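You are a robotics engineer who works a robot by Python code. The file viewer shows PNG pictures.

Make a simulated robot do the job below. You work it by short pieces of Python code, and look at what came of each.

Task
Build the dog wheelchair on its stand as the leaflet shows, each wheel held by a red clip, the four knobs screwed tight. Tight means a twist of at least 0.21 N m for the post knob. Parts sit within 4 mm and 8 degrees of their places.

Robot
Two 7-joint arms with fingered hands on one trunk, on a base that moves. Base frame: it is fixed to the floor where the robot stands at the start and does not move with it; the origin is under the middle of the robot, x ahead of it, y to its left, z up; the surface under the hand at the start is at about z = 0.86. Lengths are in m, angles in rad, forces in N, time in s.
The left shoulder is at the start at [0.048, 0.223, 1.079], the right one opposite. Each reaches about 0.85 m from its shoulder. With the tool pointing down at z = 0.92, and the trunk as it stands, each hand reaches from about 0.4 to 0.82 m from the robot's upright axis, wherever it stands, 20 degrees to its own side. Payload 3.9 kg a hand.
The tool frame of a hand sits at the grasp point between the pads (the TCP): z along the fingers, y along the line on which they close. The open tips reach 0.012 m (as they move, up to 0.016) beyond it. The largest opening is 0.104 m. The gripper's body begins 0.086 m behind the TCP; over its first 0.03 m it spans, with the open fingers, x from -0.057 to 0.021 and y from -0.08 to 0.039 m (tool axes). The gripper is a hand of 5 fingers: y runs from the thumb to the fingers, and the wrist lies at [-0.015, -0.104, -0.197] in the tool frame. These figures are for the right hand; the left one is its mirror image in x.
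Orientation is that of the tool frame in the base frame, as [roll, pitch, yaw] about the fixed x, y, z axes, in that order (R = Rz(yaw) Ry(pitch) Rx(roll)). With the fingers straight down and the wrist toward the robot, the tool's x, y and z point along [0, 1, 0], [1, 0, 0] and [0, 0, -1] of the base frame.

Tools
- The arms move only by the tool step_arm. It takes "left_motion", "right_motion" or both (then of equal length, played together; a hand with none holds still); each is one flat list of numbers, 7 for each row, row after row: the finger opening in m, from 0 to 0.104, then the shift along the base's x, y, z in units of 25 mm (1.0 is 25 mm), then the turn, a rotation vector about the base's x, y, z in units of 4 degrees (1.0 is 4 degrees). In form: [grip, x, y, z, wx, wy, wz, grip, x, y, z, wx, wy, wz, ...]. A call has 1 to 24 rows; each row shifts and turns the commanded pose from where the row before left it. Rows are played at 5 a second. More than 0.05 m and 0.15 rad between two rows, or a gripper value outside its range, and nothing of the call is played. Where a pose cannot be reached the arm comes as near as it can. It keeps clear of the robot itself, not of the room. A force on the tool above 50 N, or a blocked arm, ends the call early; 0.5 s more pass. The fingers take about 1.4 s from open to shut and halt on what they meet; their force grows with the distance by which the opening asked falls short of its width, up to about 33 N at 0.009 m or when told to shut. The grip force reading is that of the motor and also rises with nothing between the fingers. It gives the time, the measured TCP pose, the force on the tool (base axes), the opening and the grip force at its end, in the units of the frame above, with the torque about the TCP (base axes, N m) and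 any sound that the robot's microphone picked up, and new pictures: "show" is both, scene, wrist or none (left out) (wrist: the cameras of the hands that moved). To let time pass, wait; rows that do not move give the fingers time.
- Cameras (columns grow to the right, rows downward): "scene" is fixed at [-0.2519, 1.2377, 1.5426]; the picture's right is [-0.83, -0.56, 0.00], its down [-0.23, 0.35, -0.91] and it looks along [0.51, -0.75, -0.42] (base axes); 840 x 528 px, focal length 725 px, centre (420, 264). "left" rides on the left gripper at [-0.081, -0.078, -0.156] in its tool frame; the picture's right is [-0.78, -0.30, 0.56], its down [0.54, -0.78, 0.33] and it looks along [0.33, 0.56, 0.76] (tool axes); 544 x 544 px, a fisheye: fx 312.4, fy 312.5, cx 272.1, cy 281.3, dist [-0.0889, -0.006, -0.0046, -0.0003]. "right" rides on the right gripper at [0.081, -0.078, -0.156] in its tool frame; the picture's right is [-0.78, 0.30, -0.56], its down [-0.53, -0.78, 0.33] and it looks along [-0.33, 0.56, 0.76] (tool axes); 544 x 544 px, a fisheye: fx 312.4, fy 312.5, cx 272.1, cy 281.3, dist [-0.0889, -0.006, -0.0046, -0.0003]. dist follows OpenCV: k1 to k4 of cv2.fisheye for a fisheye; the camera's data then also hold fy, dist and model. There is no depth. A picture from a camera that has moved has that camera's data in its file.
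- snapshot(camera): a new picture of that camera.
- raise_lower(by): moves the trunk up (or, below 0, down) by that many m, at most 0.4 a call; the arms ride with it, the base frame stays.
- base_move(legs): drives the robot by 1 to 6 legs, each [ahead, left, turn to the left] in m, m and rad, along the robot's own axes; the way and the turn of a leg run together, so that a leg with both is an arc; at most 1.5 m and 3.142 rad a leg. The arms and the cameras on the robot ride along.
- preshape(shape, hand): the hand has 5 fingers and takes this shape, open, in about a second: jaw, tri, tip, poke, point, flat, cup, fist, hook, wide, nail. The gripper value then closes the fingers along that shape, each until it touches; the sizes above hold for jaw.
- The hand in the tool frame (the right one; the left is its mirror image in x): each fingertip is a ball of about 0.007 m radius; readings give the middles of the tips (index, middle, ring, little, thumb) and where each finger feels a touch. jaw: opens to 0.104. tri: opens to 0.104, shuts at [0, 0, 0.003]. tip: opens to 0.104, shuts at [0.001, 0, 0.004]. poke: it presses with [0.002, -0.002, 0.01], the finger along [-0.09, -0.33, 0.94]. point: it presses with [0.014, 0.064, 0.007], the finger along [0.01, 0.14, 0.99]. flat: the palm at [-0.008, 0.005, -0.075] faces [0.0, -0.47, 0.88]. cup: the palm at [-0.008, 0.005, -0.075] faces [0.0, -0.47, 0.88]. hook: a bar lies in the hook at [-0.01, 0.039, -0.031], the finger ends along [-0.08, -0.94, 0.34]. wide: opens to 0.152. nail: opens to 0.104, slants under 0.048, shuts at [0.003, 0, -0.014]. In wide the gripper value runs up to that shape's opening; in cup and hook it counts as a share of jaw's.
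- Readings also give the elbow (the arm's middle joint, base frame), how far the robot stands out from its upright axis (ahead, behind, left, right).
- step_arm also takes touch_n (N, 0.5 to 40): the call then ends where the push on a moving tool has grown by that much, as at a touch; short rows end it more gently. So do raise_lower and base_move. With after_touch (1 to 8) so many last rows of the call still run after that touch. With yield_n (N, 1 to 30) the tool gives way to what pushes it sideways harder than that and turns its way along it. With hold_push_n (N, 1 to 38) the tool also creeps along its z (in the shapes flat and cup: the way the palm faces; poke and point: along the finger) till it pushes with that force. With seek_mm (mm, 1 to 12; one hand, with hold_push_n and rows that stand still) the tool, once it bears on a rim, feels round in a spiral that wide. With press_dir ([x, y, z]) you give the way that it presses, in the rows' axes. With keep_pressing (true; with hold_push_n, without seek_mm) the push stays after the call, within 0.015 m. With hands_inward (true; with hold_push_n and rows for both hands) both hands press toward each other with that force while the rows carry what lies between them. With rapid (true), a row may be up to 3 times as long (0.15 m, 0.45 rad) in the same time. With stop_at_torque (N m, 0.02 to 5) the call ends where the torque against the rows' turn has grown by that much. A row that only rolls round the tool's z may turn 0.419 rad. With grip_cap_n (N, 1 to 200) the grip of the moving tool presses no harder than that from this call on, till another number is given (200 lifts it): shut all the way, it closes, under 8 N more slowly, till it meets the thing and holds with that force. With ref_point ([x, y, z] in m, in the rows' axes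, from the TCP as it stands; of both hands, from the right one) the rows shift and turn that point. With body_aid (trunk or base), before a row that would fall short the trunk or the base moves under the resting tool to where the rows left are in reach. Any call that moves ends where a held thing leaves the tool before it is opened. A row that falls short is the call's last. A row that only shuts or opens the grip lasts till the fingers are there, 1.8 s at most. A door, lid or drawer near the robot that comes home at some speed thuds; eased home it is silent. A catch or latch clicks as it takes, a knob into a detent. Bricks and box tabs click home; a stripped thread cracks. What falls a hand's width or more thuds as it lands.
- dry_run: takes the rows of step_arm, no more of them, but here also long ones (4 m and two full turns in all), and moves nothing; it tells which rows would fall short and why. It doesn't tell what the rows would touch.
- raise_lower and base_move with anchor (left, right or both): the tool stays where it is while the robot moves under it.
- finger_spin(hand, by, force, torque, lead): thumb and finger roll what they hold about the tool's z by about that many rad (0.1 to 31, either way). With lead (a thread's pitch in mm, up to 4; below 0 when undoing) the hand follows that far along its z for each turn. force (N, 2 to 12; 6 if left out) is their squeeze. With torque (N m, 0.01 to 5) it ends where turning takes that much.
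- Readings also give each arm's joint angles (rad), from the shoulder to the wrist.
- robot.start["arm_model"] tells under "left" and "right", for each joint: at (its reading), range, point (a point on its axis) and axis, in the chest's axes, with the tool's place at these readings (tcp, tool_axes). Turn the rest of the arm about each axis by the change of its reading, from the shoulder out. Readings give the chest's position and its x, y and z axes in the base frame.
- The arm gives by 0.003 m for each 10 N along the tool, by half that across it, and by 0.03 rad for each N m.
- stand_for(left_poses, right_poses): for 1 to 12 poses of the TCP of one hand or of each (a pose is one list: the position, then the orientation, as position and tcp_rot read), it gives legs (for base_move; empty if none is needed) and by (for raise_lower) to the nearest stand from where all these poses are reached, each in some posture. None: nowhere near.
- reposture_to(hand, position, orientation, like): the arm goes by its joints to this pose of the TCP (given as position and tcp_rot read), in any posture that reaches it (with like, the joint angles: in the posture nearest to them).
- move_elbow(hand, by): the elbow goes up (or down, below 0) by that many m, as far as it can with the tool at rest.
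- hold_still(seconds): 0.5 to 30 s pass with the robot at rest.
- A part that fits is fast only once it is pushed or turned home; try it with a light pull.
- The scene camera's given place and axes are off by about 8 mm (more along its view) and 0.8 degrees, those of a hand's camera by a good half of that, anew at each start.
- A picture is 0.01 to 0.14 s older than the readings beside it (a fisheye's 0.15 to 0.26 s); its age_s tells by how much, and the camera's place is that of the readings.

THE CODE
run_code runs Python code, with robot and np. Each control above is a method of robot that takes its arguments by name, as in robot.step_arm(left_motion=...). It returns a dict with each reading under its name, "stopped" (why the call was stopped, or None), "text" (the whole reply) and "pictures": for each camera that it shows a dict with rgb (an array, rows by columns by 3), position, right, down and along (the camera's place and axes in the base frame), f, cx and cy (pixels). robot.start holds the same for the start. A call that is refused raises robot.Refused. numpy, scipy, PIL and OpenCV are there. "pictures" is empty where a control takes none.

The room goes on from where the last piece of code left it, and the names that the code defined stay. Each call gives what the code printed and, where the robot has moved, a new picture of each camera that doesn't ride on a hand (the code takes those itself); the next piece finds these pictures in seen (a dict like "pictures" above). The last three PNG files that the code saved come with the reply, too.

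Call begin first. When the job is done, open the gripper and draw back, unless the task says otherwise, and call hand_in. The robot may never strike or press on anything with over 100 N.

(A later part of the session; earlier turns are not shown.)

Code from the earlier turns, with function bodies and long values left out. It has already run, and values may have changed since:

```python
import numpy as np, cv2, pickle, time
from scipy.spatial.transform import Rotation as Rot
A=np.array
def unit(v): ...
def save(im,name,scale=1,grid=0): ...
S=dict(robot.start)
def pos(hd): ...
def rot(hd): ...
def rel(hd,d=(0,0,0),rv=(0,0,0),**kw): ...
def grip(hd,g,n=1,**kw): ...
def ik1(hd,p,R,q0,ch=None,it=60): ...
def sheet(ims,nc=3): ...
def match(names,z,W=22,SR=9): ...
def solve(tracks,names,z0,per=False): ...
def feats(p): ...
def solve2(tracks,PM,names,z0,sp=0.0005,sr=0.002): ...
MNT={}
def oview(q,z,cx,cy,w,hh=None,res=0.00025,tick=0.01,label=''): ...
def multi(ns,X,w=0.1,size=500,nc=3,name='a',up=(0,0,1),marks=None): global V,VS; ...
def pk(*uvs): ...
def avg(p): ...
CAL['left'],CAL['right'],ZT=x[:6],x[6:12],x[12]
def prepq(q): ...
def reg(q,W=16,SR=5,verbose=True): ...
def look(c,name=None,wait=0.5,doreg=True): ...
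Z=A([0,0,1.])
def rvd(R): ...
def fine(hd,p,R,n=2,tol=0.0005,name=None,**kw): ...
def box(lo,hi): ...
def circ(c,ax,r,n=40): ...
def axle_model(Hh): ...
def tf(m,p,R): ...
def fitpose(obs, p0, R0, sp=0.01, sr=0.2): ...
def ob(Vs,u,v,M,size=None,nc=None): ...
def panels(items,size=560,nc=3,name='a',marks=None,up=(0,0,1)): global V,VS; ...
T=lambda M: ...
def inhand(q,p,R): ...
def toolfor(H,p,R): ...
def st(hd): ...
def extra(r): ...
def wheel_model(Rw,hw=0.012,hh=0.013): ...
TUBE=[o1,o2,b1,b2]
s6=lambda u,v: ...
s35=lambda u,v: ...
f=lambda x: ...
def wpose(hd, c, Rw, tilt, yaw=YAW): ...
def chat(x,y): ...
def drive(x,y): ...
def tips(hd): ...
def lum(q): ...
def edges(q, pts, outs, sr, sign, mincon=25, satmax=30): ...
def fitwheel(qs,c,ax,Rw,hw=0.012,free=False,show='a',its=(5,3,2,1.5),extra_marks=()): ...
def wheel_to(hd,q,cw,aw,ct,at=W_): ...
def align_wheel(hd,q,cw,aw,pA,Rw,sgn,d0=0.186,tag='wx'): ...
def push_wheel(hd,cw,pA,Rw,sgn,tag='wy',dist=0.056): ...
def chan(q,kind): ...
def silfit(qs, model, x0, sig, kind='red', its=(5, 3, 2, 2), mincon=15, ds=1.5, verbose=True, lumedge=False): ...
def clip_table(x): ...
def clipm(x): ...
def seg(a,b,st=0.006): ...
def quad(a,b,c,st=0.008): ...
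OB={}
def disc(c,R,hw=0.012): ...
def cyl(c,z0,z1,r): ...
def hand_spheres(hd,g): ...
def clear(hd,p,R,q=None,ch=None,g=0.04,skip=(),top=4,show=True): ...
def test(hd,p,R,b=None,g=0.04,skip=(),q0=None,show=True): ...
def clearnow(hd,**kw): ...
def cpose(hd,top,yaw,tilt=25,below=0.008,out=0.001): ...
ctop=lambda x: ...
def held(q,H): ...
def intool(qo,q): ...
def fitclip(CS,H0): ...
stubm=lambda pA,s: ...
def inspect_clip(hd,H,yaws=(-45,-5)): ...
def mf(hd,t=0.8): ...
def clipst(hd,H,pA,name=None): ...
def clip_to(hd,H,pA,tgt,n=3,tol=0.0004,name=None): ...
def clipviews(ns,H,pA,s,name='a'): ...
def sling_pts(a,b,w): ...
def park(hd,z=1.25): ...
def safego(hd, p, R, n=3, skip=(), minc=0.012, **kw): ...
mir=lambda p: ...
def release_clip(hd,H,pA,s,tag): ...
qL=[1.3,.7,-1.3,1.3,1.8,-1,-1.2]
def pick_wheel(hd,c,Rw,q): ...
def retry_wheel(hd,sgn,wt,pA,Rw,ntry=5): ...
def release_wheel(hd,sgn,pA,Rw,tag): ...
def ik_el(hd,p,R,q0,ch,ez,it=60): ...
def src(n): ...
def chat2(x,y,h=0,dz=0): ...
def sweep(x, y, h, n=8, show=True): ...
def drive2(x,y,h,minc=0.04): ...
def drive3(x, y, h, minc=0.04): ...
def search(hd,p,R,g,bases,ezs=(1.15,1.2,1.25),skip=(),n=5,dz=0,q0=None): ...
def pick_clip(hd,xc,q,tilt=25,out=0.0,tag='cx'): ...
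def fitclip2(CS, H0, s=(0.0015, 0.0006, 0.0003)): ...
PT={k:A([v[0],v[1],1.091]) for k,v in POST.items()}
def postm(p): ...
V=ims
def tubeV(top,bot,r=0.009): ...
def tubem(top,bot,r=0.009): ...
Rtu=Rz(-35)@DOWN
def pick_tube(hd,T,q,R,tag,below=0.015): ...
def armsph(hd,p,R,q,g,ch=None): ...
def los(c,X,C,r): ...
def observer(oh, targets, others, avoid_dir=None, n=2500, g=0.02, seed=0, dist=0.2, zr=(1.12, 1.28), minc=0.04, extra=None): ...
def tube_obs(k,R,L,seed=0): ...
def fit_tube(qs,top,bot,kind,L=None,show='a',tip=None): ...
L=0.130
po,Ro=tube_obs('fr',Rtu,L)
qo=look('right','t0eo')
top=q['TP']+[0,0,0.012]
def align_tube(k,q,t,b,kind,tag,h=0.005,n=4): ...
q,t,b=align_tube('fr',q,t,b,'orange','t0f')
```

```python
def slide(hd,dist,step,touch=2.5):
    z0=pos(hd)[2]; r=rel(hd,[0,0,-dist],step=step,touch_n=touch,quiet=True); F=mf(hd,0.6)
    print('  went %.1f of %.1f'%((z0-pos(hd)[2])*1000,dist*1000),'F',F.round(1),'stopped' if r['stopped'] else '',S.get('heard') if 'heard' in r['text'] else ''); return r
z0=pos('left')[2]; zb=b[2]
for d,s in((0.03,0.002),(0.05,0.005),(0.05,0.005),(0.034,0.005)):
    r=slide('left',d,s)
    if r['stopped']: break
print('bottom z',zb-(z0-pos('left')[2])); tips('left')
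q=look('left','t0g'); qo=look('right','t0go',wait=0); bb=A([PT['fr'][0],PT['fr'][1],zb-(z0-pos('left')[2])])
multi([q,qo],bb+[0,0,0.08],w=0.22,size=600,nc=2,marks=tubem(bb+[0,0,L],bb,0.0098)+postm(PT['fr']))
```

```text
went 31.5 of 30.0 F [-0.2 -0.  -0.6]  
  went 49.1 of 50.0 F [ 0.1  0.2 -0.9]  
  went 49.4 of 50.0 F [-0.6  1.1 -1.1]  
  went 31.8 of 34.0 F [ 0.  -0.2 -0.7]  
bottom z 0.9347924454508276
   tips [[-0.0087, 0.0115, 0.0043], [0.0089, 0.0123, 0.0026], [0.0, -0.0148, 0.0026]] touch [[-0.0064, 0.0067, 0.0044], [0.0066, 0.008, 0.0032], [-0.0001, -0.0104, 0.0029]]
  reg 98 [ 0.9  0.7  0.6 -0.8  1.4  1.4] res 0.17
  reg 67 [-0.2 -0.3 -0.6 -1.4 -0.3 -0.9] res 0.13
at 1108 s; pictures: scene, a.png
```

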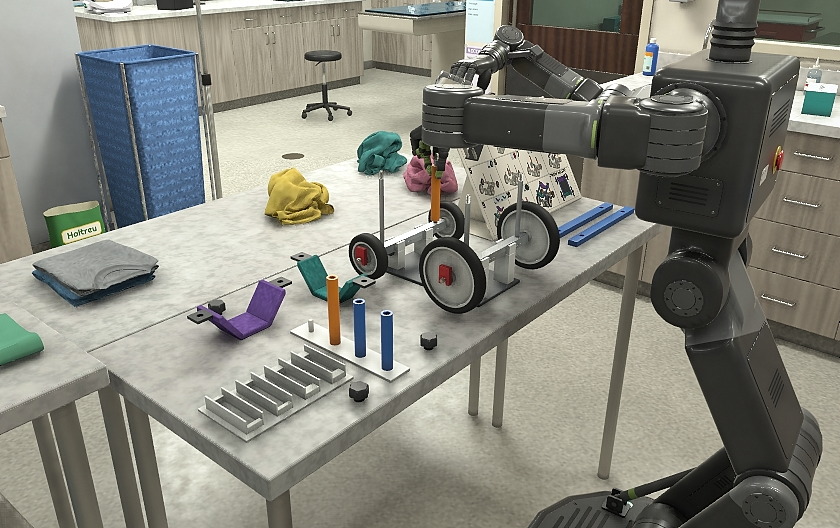

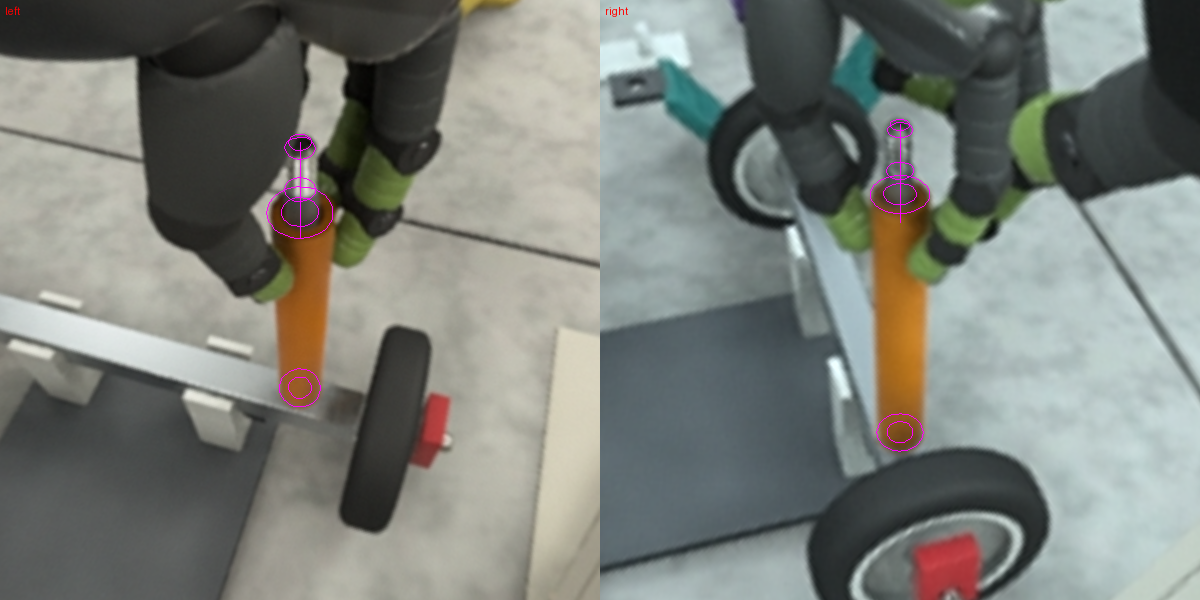

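```python
r=slide('left',0.012,0.001,1.5); print('bottom z',zb-(z0-pos('left')[2]))
grip('left',0.034,quiet=True)
r=rel('left',[0,0,0.075],step=0.01,touch_n=2.5); q=look('left','t0h'); qo=look('right','t0ho',wait=0)
bb=A([PT['fr'][0],PT['fr'][1],0.9265]); t,b=fit_tube([q,qo],bb+[0,0,L],bb,'orange',tip=PT['fr'],show='b'); print(t,b)
OB['tfr']=cyl(PT['fr'],0.93,1.058,0.01)
def fetch_tube(i,tag):
    T=A(TUBE[i]); p=pos('left')
    safego('left',A([p[0],p[1],1.2]),Rtu,n=1,minc=0.02) if p[2]<1.19 else None
    safego('left',A([T[0],T[1],1.18]),Rtu,n=3,minc=0.03)
    safego('left',T+[0,0,0.03],Rtu,n=2,minc=0.02,step=0.025,skip=('tube%d'%i,)); q=look('left',tag+'b')
    return T,q
safego('right',pos('right')+[-0.05,-0.06,0.08],rot('right'),n=1,minc=0.04)
T,q=fetch_tube(1,'t1')
multi([q],T-[0,0,0.05],w=0.13,size=600,nc=1,marks=tubem(T,[T[0],T[1],ZT+0.004],0.0098))
```

```text
> stopped in row 9 (left hand): the force on the tool changed by as much as was asked; the commanded pose now lies on the row's line, as far along as the tool got
  went 6.9 of 12.0 F [-0.1  0.9  0.7] stopped 
bottom z 0.9279924454508275
left p [ 0.5867 -0.0635  1.1196] rv [ -0.5  -0.9 -34.9] F [0.3, -0.2, 0.5] T [-0.01, -0.03, 0.0] gap 0.0329 gf 0.0 stop None
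  reg 159 [ 0.4  0.7 -0.  -0.4  2.   0.3] res 0.17
  reg 69 [-0.2 -0.3 -0.5 -1.6 -0.3 -0.7] res 0.13
silfit [-0.0013 -0.0008  0.0029 -0.0013 -0.0008 -0.0001 -0.0002] n [71, 89] med 0.09
[ 0.5848 -0.0611  1.0593] [ 0.5848 -0.0611  0.9294]
right p [ 0.5247 -0.22    1.2623] rv [ 27.4 -22.6  81.6] F [0.0, -0.3, 0.7] T [0.01, 0.0, 0.0] gap 0.0176 gf 0.1 stop None
   elbow [0.2885, -0.4029, 1.194] [ 1.2   0.58 -0.3   1.16  1.9  -1.75 -0.81] [(0.172, 'leaflet', 'finger'), (0.223, 'postfr', 'finger'), (0.243, 'railB', 'upper'), (0.246, 'tfr', 'finger')]
left p [ 0.5858 -0.0641  1.2001] rv [  0.1   0.2 -34.9] F [0.7, -0.2, 0.0] T [-0.02, -0.01, 0.0] gap 0.0329 gf 0.0 stop None
   elbow [0.34, 0.2592, 1.3454] [ 1.78  0.18 -1.49  1.2   1.44 -1.16  0.46] [(0.098, 'postfr', 'finger'), (0.13, 'tfr', 'finger'), (0.146, 'leaflet', 'finger'), (0.191, 'postfl', 'finger')]
left p [0.496  0.3993 1.1751] rv [ -0.1  -0.2 -35.1] F [-0.4, -0.6, 0.5] T [-0.03, 0.01, 0.01] gap 0.0329 gf 0.0 stop None
   elbow [0.1292, 0.5258, 1.2831] [ 1.58  1.28 -1.28  1.54  1.79 -1.26 -0.36] [(0.175, 'tube1', 'finger'), (0.207, 'tube2', 'finger'), (0.224, 'tube3', 'finger'), (0.263, 'wnl', 'finger')]
left p [0.4996 0.3982 1.0222] rv [ -0.    0.1 -34.8] F [0.3, 0.1, -1.1] T [0.01, 0.0, 0.01] gap 0.0329 gf 0.1 stop None
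   elbow [0.1241, 0.5276, 1.2422] [ 1.26  1.29 -1.34  1.56  1.76 -0.91 -0.46] [(0.056, 'tube2', 'finger'), (0.1, 'tube3', 'finger'), (0.134, 'teal', 'finger'), (0.142, 'rack', 'finger')]
  reg 155 [-0.3 -0.8  0.6  0.8 -0.7 -1.2] res 0.10
at 1128 s; pictures: scene, b.png, a.png
```

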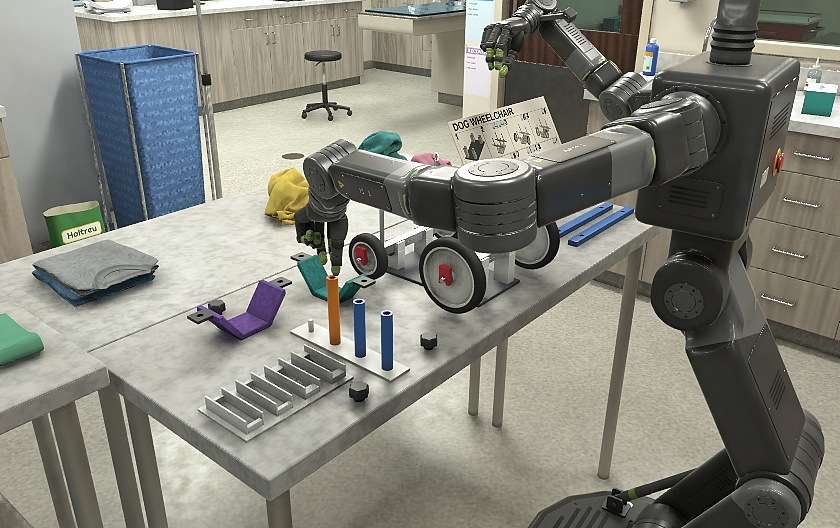

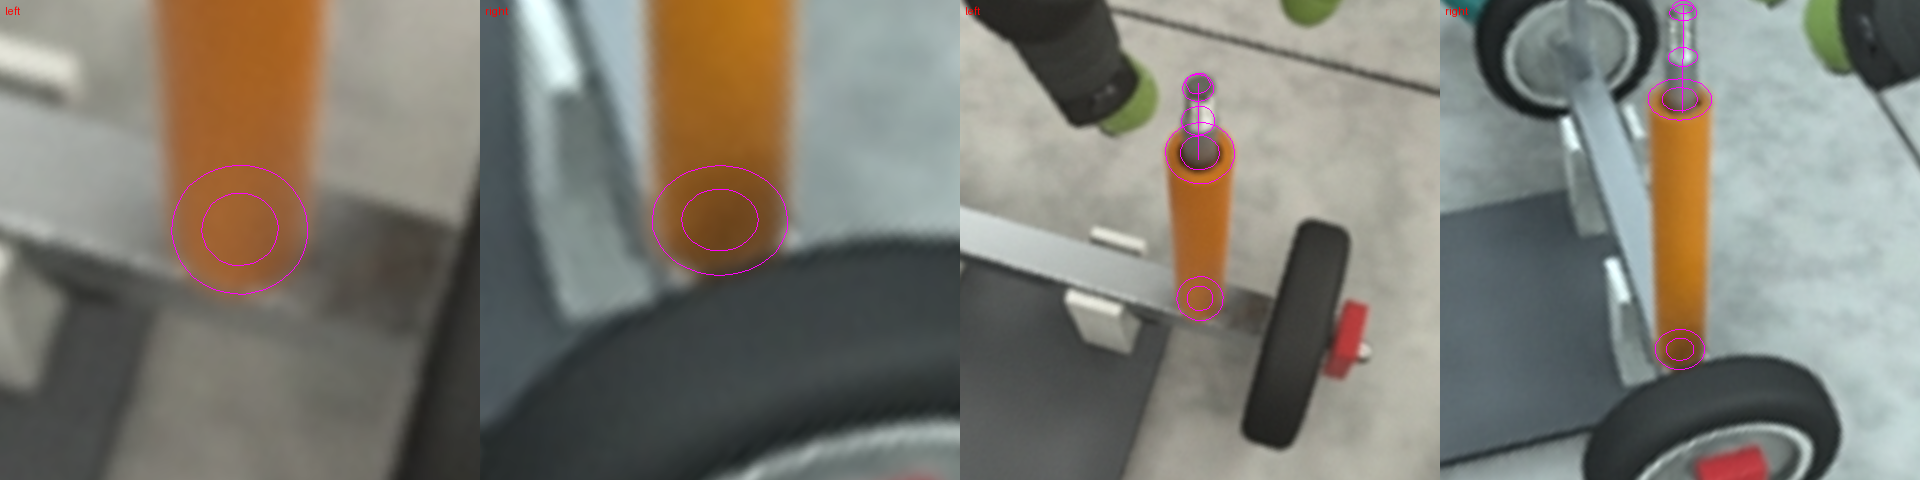

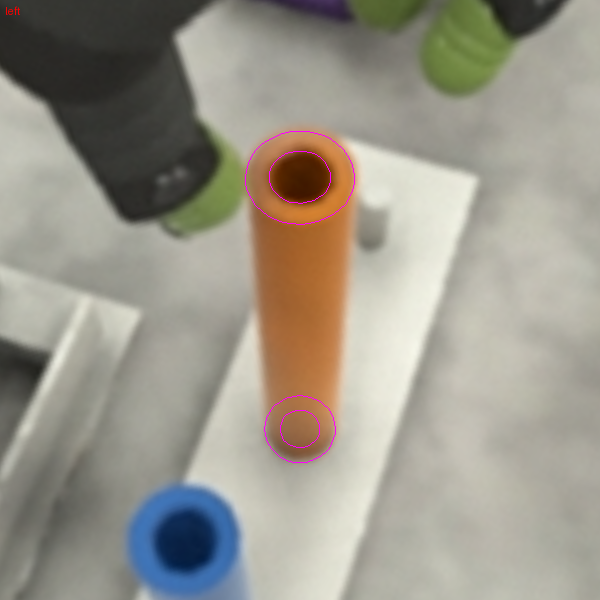

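```python
def carry_tube(k,L,kind,tag,seed=0):
    p=pos('left'); zt=PT[k][2]+0.02+L-0.012
    rel('left',[0,0,zt+0.01-p[2]],step=0.02,quiet=True)
    safego('left',A([PT[k][0],PT[k][1],zt+0.005]),Rtu,n=3,minc=0.03,step=0.02); tips('left'); assert S['left_finger_gap']>0.008
    po,Ro=tube_obs(k,Rtu,L,seed)
    safego('right',po+[-0.01,-0.04,0.07],Ro,n=2,minc=0.04); safego('right',po,Ro,n=1,minc=0.04,step=0.02)
    q=look('left',tag+'e'); qo=look('right',tag+'eo')
    top=q['TP']+[0,0,0.012]; t,b=fit_tube([q,qo],top,top-[0,0,L],kind,tip=PT[k],show='b'); print('bottom-tip',((b-PT[k])*1000).round(1),'top-bottom',((t-b)*1000).round(1))
    return q,t,b
pick_tube('left',T,q,Rtu,'t1'); OB.pop('tube1'); assert pos('left')[2]>1.06
q,t,b=carry_tube('fl',0.13,'orange','t1')
q,t,b=align_tube('fl',q,t,b,'orange','t1f')
```

```text
reg 133 [ 0.   0.3  0.   1.1  0.4 -0. ] res 0.12
  reg 146 [ 0.2 -1.1  0.5  0.8 -1.   0.5] res 0.12
  err mm [-1.4 -0.2 -0.2] deg [ 0.13 -0.16 -0.07]
  reg 116 [-0.8 -1.   0.7  0.7  0.2 -0.3] res 0.13
  err mm [ 1.  -0.3 -0.9] deg [-0.1   0.23  0.43]
left p [0.496  0.4026 0.9823] rv [  0.   -0.2 -35.5] F [-0.1, -0.3, -0.5] T [-0.02, -0.01, 0.01] gap 0.0108 gf 7.0 stop None
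   tips [[-0.0099, 0.0099, 0.0044], [0.0087, 0.0128, 0.0029], [0.0008, -0.0163, 0.0026]] touch [[-0.0059, 0.0062, 0.0042], [0.0061, 0.0081, 0.0045], [-0.0003, -0.0101, 0.0033]]
left p [0.4971 0.401  1.0102] rv [  0.1  -0.1 -35.4] F [0.0, -1.2, -0.1] T [0.0, 0.02, 0.02] gap 0.0103 gf 8.7 stop None
left p [0.4934 0.4015 1.0719] rv [  0.1  -0.1 -35.4] F [-0.7, 0.3, -0.6] T [-0.01, 0.01, 0.01] gap 0.0089 gf 9.5 stop None
   tips [[-0.009, 0.009, 0.0038], [0.0089, 0.0127, 0.0033], [0.0003, -0.0151, 0.0026]] touch [[-0.0048, 0.0075, 0.0044], [0.0069, 0.0074, 0.0045], [0.0008, -0.0104, 0.0026]]
left p [0.6025 0.1194 1.2339] rv [  0.4  -0.2 -34.9] F [0.5, 0.3, -1.0] T [0.01, -0.01, -0.02] gap 0.0106 gf 9.6 stop None
   elbow [0.2989, 0.3719, 1.3296] [ 1.76  0.56 -1.35  1.29  1.54 -1.29  0.14] [(0.132, 'postfl', 'finger'), (0.214, 'postfr', 'finger'), (0.232, 'tfr', 'finger'), (0.244, 'postnl', 'finger')]
   tips [[-0.009, 0.009, 0.0038], [0.0079, 0.0116, 0.0044], [0.0016, -0.0158, 0.0028]] touch [[-0.0053, 0.0058, 0.0044], [0.0075, 0.0077, 0.0038], [0.0016, -0.0103, 0.0028]]
observer right [ 0.671 -0.006  1.18 ] [  8. -19.  73.] cam-target [-0.05 -0.21  0.17] score 0.46 584
right p [ 0.6624 -0.044   1.2517] rv [  7.2 -19.   72.5] F [0.4, -0.2, -0.1] T [-0.01, 0.01, 0.02] gap 0.0176 gf 0.0 stop None
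   elbow [0.3498, -0.2632, 1.2728] [ 1.53  0.14 -0.6   0.69  1.43 -1.41 -0.88] [(0.159, 'postfr', 'finger'), (0.179, 'leaflet', 'finger'), (0.188, 'tfr', 'finger'), (0.213, 'postnr', 'upper')]
right p [ 0.6683 -0.0064  1.1798] rv [  7.8 -19.4  72.4] F [0.5, -0.1, -0.4] T [-0.01, -0.02, 0.02] gap 0.0176 gf 0.2 stop None
   elbow [0.3473, -0.2491, 1.2311] [ 1.39  0.09 -0.63  0.72  1.41 -1.28 -0.92] [(0.108, 'postfr', 'finger'), (0.131, 'tfr', 'finger'), (0.146, 'postfl', 'finger'), (0.158, 'leaflet', 'hand')]
  reg 425 [ 0.   0.2  0.6  0.9 -0.5  1.2] res 0.19
  reg 237 [ 0.7  0.5 -1.2  1.4 -1.2 -0.7] res 0.14
silfit [ 0.0026  0.0027  0.0003  0.0006  0.002  -0.     -0.0001] n [101, 150] med 0.10
bottom-tip [ 0.6  5.4 24. ] top-bottom [ -2.1  -0.7 130. ]
  reg 404 [-0.1  1.3 -0.1 -0.4  1.2  0.6] res 0.19
  reg 236 [ 0.6  0.7 -1.2  1.2 -1.1 -0.8] res 0.15
silfit [ 0.0003 -0.0001  0.      0.0006 -0.0003 -0.0002 -0.0001] n [101, 146] med 0.10
  bottom-tip [ 0.3 -0.1  5. ] top-bottom [  0.2  -0.2 129.8]
at 1158 s; pictures: scene, b.png, a.png
```

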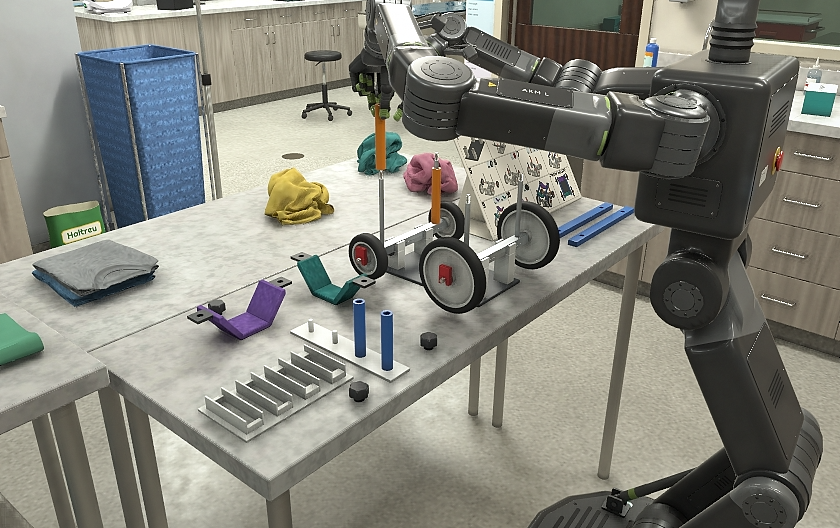

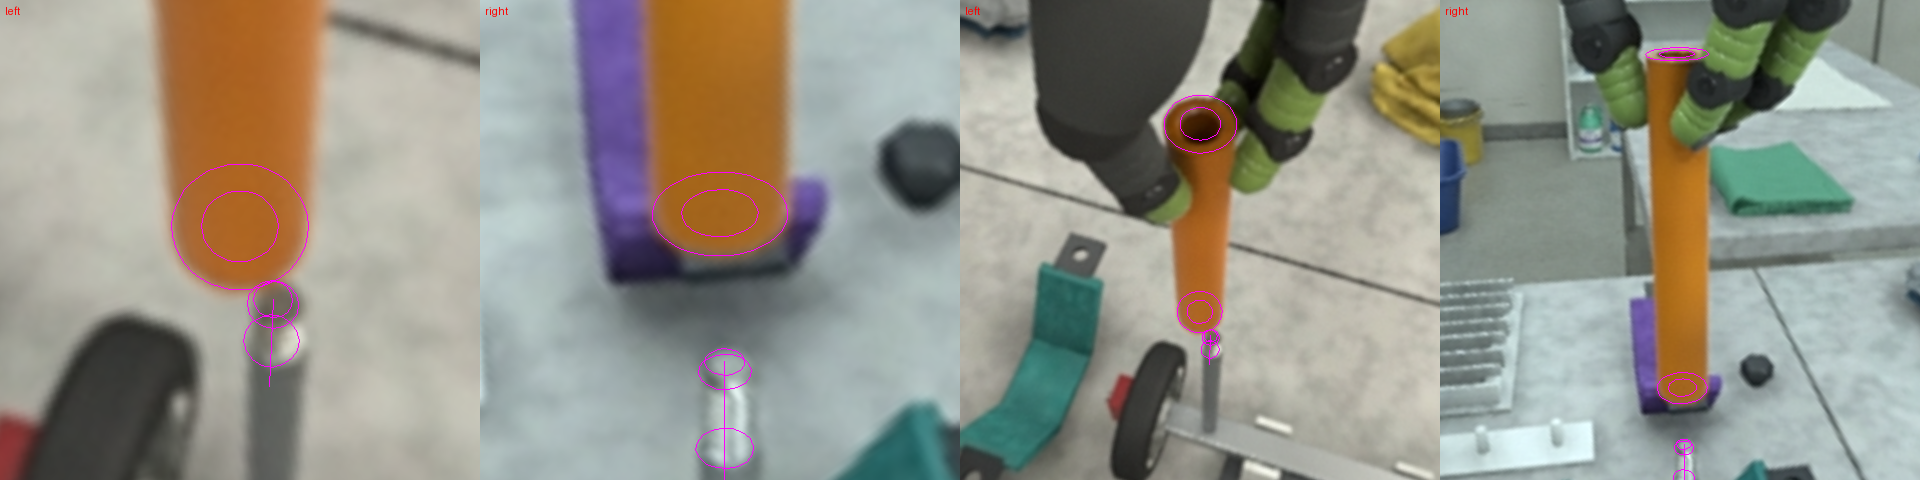

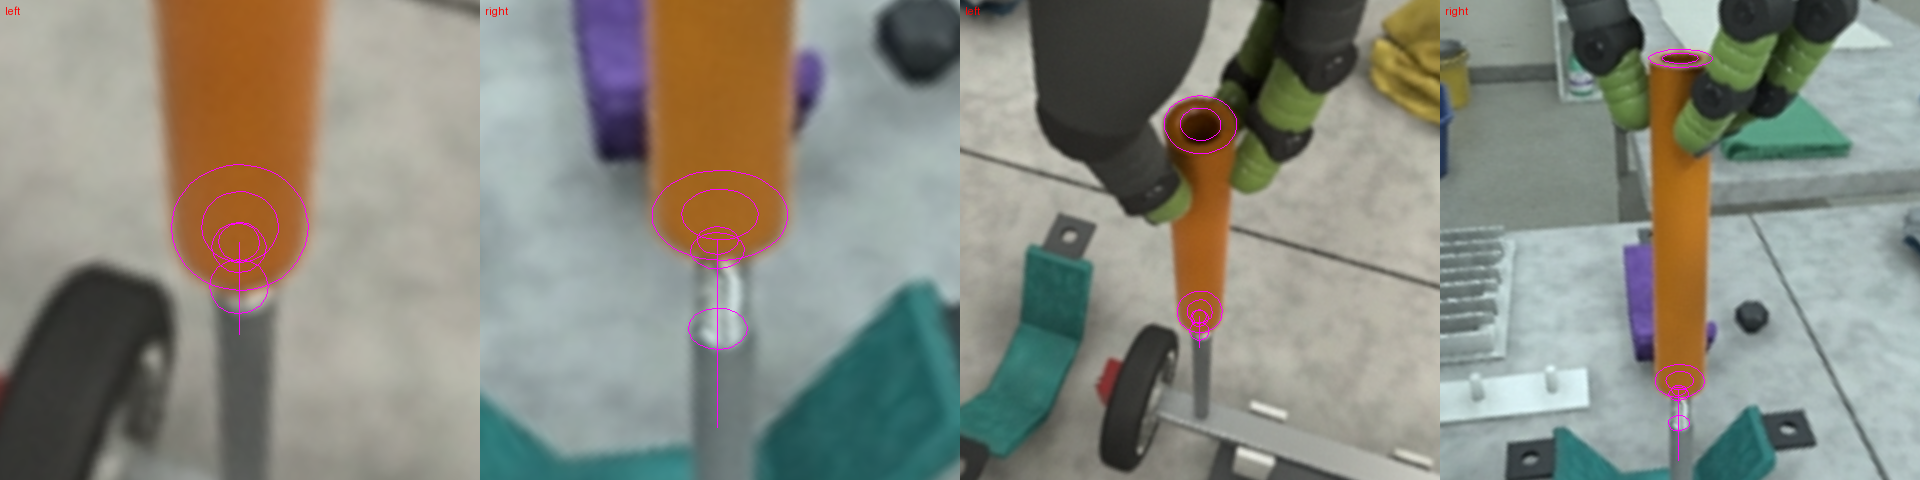

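```python
def seat_tube(k,b,L,kind,tag,zbar):
    z0=pos('left')[2]; zb=b[2]; tot=zb-zbar-0.005
    for d,s in((0.03,0.002),((tot-0.03)/2,0.005),((tot-0.03)/2,0.005)):
        r=slide('left',d,s)
        if r['stopped']: print('STOPPED EARLY, bottom z',zb-(z0-pos('left')[2])); return False
    r=slide('left',zb-(z0-pos('left')[2])-zbar+0.004,0.001,1.5); zz=zb-(z0-pos('left')[2]); print('bottom z',zz)
    if abs(zz-zbar)>0.004: return False
    grip('left',0.034,quiet=True)
    r=rel('left',[0,0,0.075],step=0.01,touch_n=2.5); q=look('left',tag+'h'); qo=look('right',tag+'ho',wait=0)
    bb=A([PT[k][0],PT[k][1],zbar]); t,b=fit_tube([q,qo],bb+[0,0,L],bb,kind,tip=PT[k],show='b'); print(t,b)
    OB['t'+k]=cyl(PT[k],zbar,1.058,0.01); return True
rel('left',[0.0003,-0.0006,0],quiet=True)
ok=seat_tube('fl',b,0.13,'orange','t1',0.928)
```

```text
went 30.1 of 30.0 F [ 0.   0.2 -0.6]  
  went 66.1 of 67.3 F [ 0.1  0.2 -0.9]  
  went 69.1 of 67.3 F [-0.2  1.5  0. ]  
  went 8.0 of 8.4 F [ 0.3  1.4 -0.4]  
bottom z 0.9243744864233698
left p [0.6033 0.1153 1.1206] rv [ -0.2   0.7 -35. ] F [0.1, -0.3, 0.6] T [0.0, 0.0, 0.05] gap 0.033 gf 0.1 stop None
  reg 233 [ 1.2  0.1  0.3 -0.8  0.7  0.8] res 0.13
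  reg 217 [ 0.9  0.4 -1.2  1.4 -0.8 -0.7] res 0.17
silfit [ 0.0003 -0.0016  0.0007  0.0003 -0.0014 -0.0006 -0.0001] n [69, 85] med 0.10
[0.6041 0.1178 1.0581] [0.604  0.1175 0.9287]
at 1179 s; pictures: scene, a.png, b.png
```

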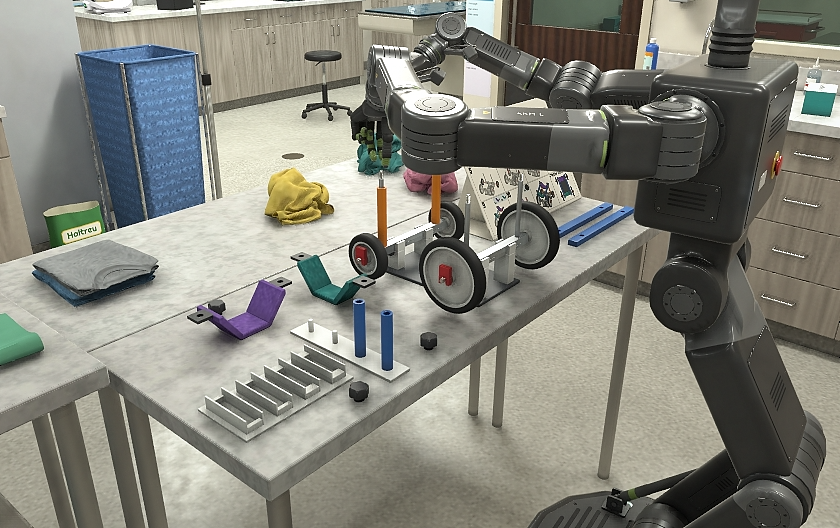

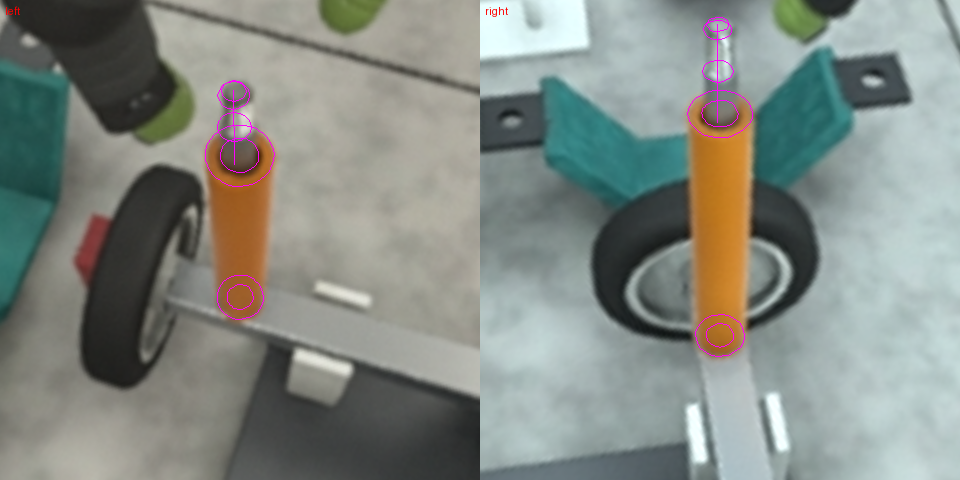

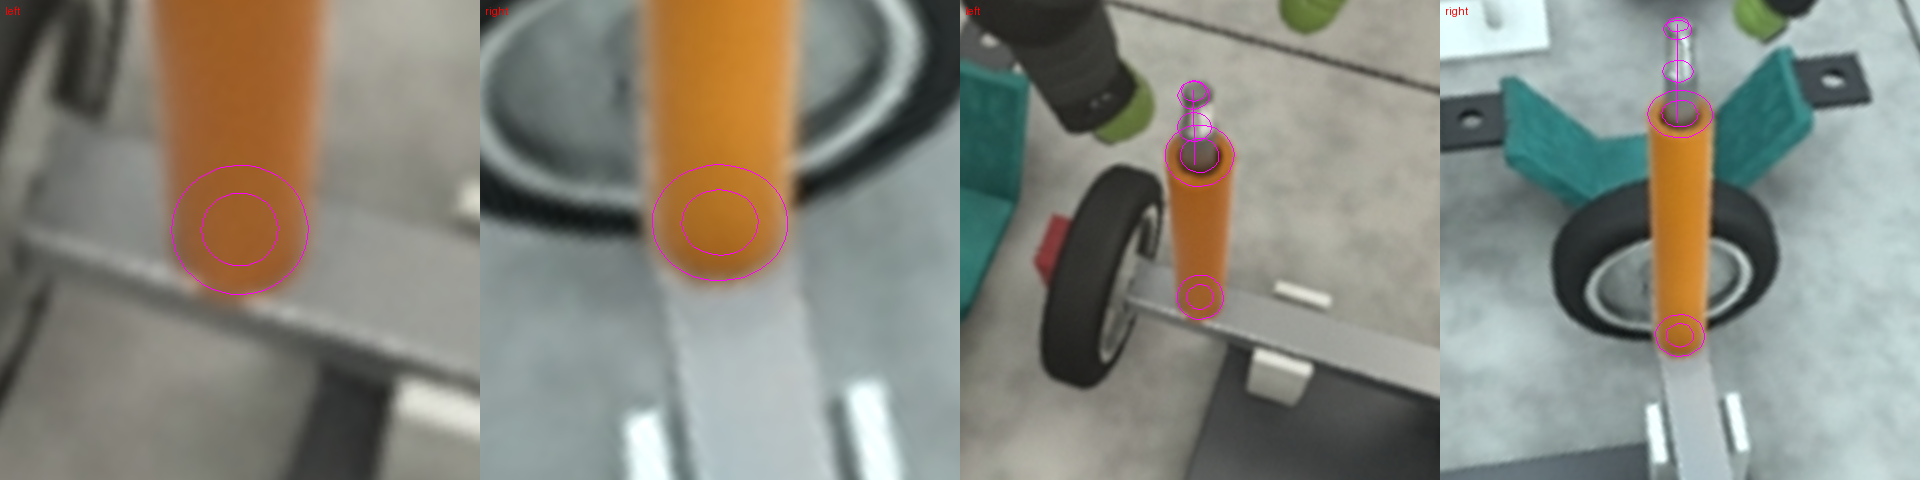

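```python
rel('left',[0,0,0.09],quiet=True,step=0.02)
safego('right',pos('right')+[-0.08,-0.12,0.09],rot('right'),n=2,minc=0.04); park('right',1.28)
drive2(-0.06,0.0,0)
T,q=fetch_tube(2,'t2')
multi([q],T-[0,0,0.04],w=0.13,size=500,nc=1,marks=tubem(T,[T[0],T[1],ZT+0.004],0.0098),name='c')
pick_tube('left',T,q,Rtu,'t2'); OB.pop('tube2'); assert pos('left')[2]>1.035
q,t,b=carry_tube('nr',0.1058,'blue','t2')
q,t,b=align_tube('nr',q,t,b,'blue','t2f')
```

```text
right p [ 0.5894 -0.1271  1.2652] rv [  7.8 -19.4  72.4] F [0.0, 0.6, 0.0] T [0.01, 0.01, 0.01] gap 0.0176 gf 0.0 stop None
   elbow [0.3226, -0.353, 1.2234] [ 1.36  0.41 -0.5   1.2   1.51 -1.55 -0.66] [(0.162, 'leaflet', 'finger'), (0.178, 'postfr', 'finger'), (0.209, 'tfr', 'finger'), (0.259, 'wnr', 'upper')]
right parked [ 0.4279 -0.2868  1.279 ] elbow [0.1879, -0.5073, 1.2157] None
{'left': ((0.11, 'postfl', 'finger'), [-0.02, -0.0, 0.0]), 'right': ((0.244, 'leaflet', 'finger'), [0.01, -0.01, 0.0])}
base [-0.0621, -0.0043, 0.001] None
left p [0.4347 0.4071 1.1808] rv [  0.1  -0.2 -34.9] F [0.2, 0.0, -0.6] T [0.0, 0.0, 0.0] gap 0.033 gf 0.1 stop None
   elbow [0.0731, 0.5262, 1.2721] [ 1.54  1.23 -1.18  1.48  1.76 -1.31 -0.36] [(0.199, 'tube2', 'finger'), (0.207, 'tube3', 'finger'), (0.25, 'wnl', 'finger'), (0.261, 'postnl', 'finger')]
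left p [0.4349 0.4064 0.995 ] rv [ -0.2   0.  -34.9] F [-0.5, 0.2, 0.2] T [0.01, 0.0, -0.02] gap 0.033 gf 0.0 stop None
   elbow [0.0588, 0.5279, 1.2318] [ 1.18  1.26 -1.31  1.51  1.76 -0.86 -0.5 ] [(0.036, 'tube3', 'finger'), (0.119, 'rack', 'finger'), (0.127, 'table', 'finger'), (0.132, 'knob2', 'finger')]
  reg 139 [-0.1  0.4  0.9  0.4  0.6 -1.3] res 0.11
  reg 130 [ 0.3 -0.4  0.3  0.2 -0.8 -1.9] res 0.13
  reg 117 [-0.8 -0.8  0.5  0.6  0.1 -0.6] res 0.12
  err mm [ 0.9 -1.  -0.5] deg [-0.18 -0.32 -0.02]
  reg 113 [-0.   0.4  1.  -0.  -0.7  0.6] res 0.10
  err mm [0.  0.4 0.5] deg [-0.08  0.33 -0.04]
left p [0.4338 0.4055 0.9558] rv [  0.1  -0.3 -35.1] F [0.8, -0.1, -0.7] T [0.02, 0.0, 0.02] gap 0.0126 gf 8.7 stop None
   tips [[-0.0092, 0.0135, 0.0037], [0.0095, 0.0129, 0.0039], [-0.0003, -0.014, 0.0029]] touch [[-0.0059, 0.0087, 0.0038], [0.0074, 0.009, 0.0037], [0.0001, -0.0079, 0.0031]]
left p [0.436  0.4065 0.9856] rv [  0.1  -0.3 -35.1] F [-0.5, 0.0, -0.6] T [0.0, 0.01, 0.0] gap 0.0127 gf 8.7 stop None
left p [0.4344 0.408  1.0456] rv [  0.2  -0.3 -35.1] F [-0.2, 0.4, -1.9] T [-0.03, 0.0, -0.02] gap 0.0127 gf 9.4 stop None
   tips [[-0.0092, 0.0135, 0.0037], [0.0095, 0.0129, 0.0039], [-0.0003, -0.014, 0.0029]] touch [[-0.0065, 0.0086, 0.0049], [0.0075, 0.0094, 0.004], [0.0001, -0.0081, 0.003]]
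left p [ 0.3653 -0.0407  1.2127] rv [  0.2  -0.1 -34.9] F [-0.7, -0.1, -0.3] T [-0.02, 0.01, -0.02] gap 0.0127 gf 8.9 stop None
   elbow [0.2552, 0.3231, 1.3318] [ 1.75  0.37 -1.32  1.85  1.32 -1.41  0.9 ] [(0.108, 'postnr', 'finger'), (0.183, 'wnr', 'finger'), (0.2, 'postnl', 'finger'), (0.231, 'postfr', 'finger')]
   tips [[-0.0084, 0.0119, 0.0027], [0.0081, 0.0125, 0.0029], [0.0001, -0.0151, 0.0028]] touch [[-0.0075, 0.0079, 0.0039], [0.0055, 0.0085, 0.0033], [0.0008, -0.009, 0.0033]]
observer right [ 0.435 -0.112  1.197] [ 37. -18.  86.] cam-target [ 0.02 -0.23  0.17] score 0.54 584
right p [ 0.422  -0.151   1.2663] rv [ 36.5 -18.1  85.6] F [0.8, -1.1, 1.0] T [0.01, 0.01, 0.01] gap 0.0176 gf 0.0 stop None
   elbow [0.2288, -0.3687, 1.174] [ 1.17  0.48 -0.3   1.24  1.96 -1.75 -0.65] [(0.204, 'postnr', 'finger'), (0.235, 'leaflet', 'wrist'), (0.241, 'railB', 'upper'), (0.242, 'postfr', 'finger')]
right p [ 0.4375 -0.1126  1.1968] rv [ 36.8 -17.3  85.7] F [-0.4, -0.4, -0.8] T [0.0, 0.01, -0.01] gap 0.0176 gf 0.0 stop None
   elbow [0.2241, -0.3475, 1.1357] [ 1.05  0.41 -0.34  1.24  1.89 -1.67 -0.76] [(0.132, 'postnr', 'finger'), (0.172, 'postfr', 'finger'), (0.175, 'wnr', 'finger'), (0.176, 'leaflet', 'wrist')]
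  reg 110 [-0.4  0.2  0.1  0.1  0.6 -0.3] res 0.15
  reg 109 [-0.   0.4 -1.3 -0.6 -1.4  0.9] res 0.15
silfit [ 0.0008 -0.0002  0.0029  0.0009  0.0002 -0.0013 -0.0001] n [89, 102] med 0.17
bottom-tip [-0.3 -2.3 28.6] top-bottom [  0.1   0.4 104.5]
  reg 112 [ 0.5  0.7  0.5  0.5 -0.6 -0.3] res 0.17
  reg 101 [ 0.3  0.6 -1.3 -0.5 -1.5  0.9] res 0.14
silfit [ 0.0004  0.0017  0.0002  0.0004  0.0022  0.0001 -0.    ] n [89, 93] med 0.11
  bottom-tip [0.4 1.7 5.2] top-bottom [  0.1   0.5 104.5]
  reg 106 [ 0.4  0.9  0.2 -0.6 -0.4 -1.2] res 0.15
  reg 104 [ 0.1  1.  -1.4 -0.4 -1.5  1. ] res 0.14
silfit [-0.0006  0.0008  0.0001 -0.0006  0.0014  0.0002 -0.0001] n [90, 96] med 0.10
  bottom-tip [-0.6  0.8  5.1] top-bottom [  0.1   0.6 104.7]
  reg 94 [ 0.3  0.6  0.8  0.  -0.7  0.5] res 0.15
  reg 110 [-0.   1.  -1.4 -0.5 -1.7  0.7] res 0.15
silfit [-0.      0.0002 -0.0003 -0.      0.0007 -0.0001 -0.0001] n [91, 93] med 0.10
  bottom-tip [-0.   0.2  4.7] top-bottom [  0.    0.5 104.6]
at 1227 s; pictures: scene, c.png, b.png, a.png
```

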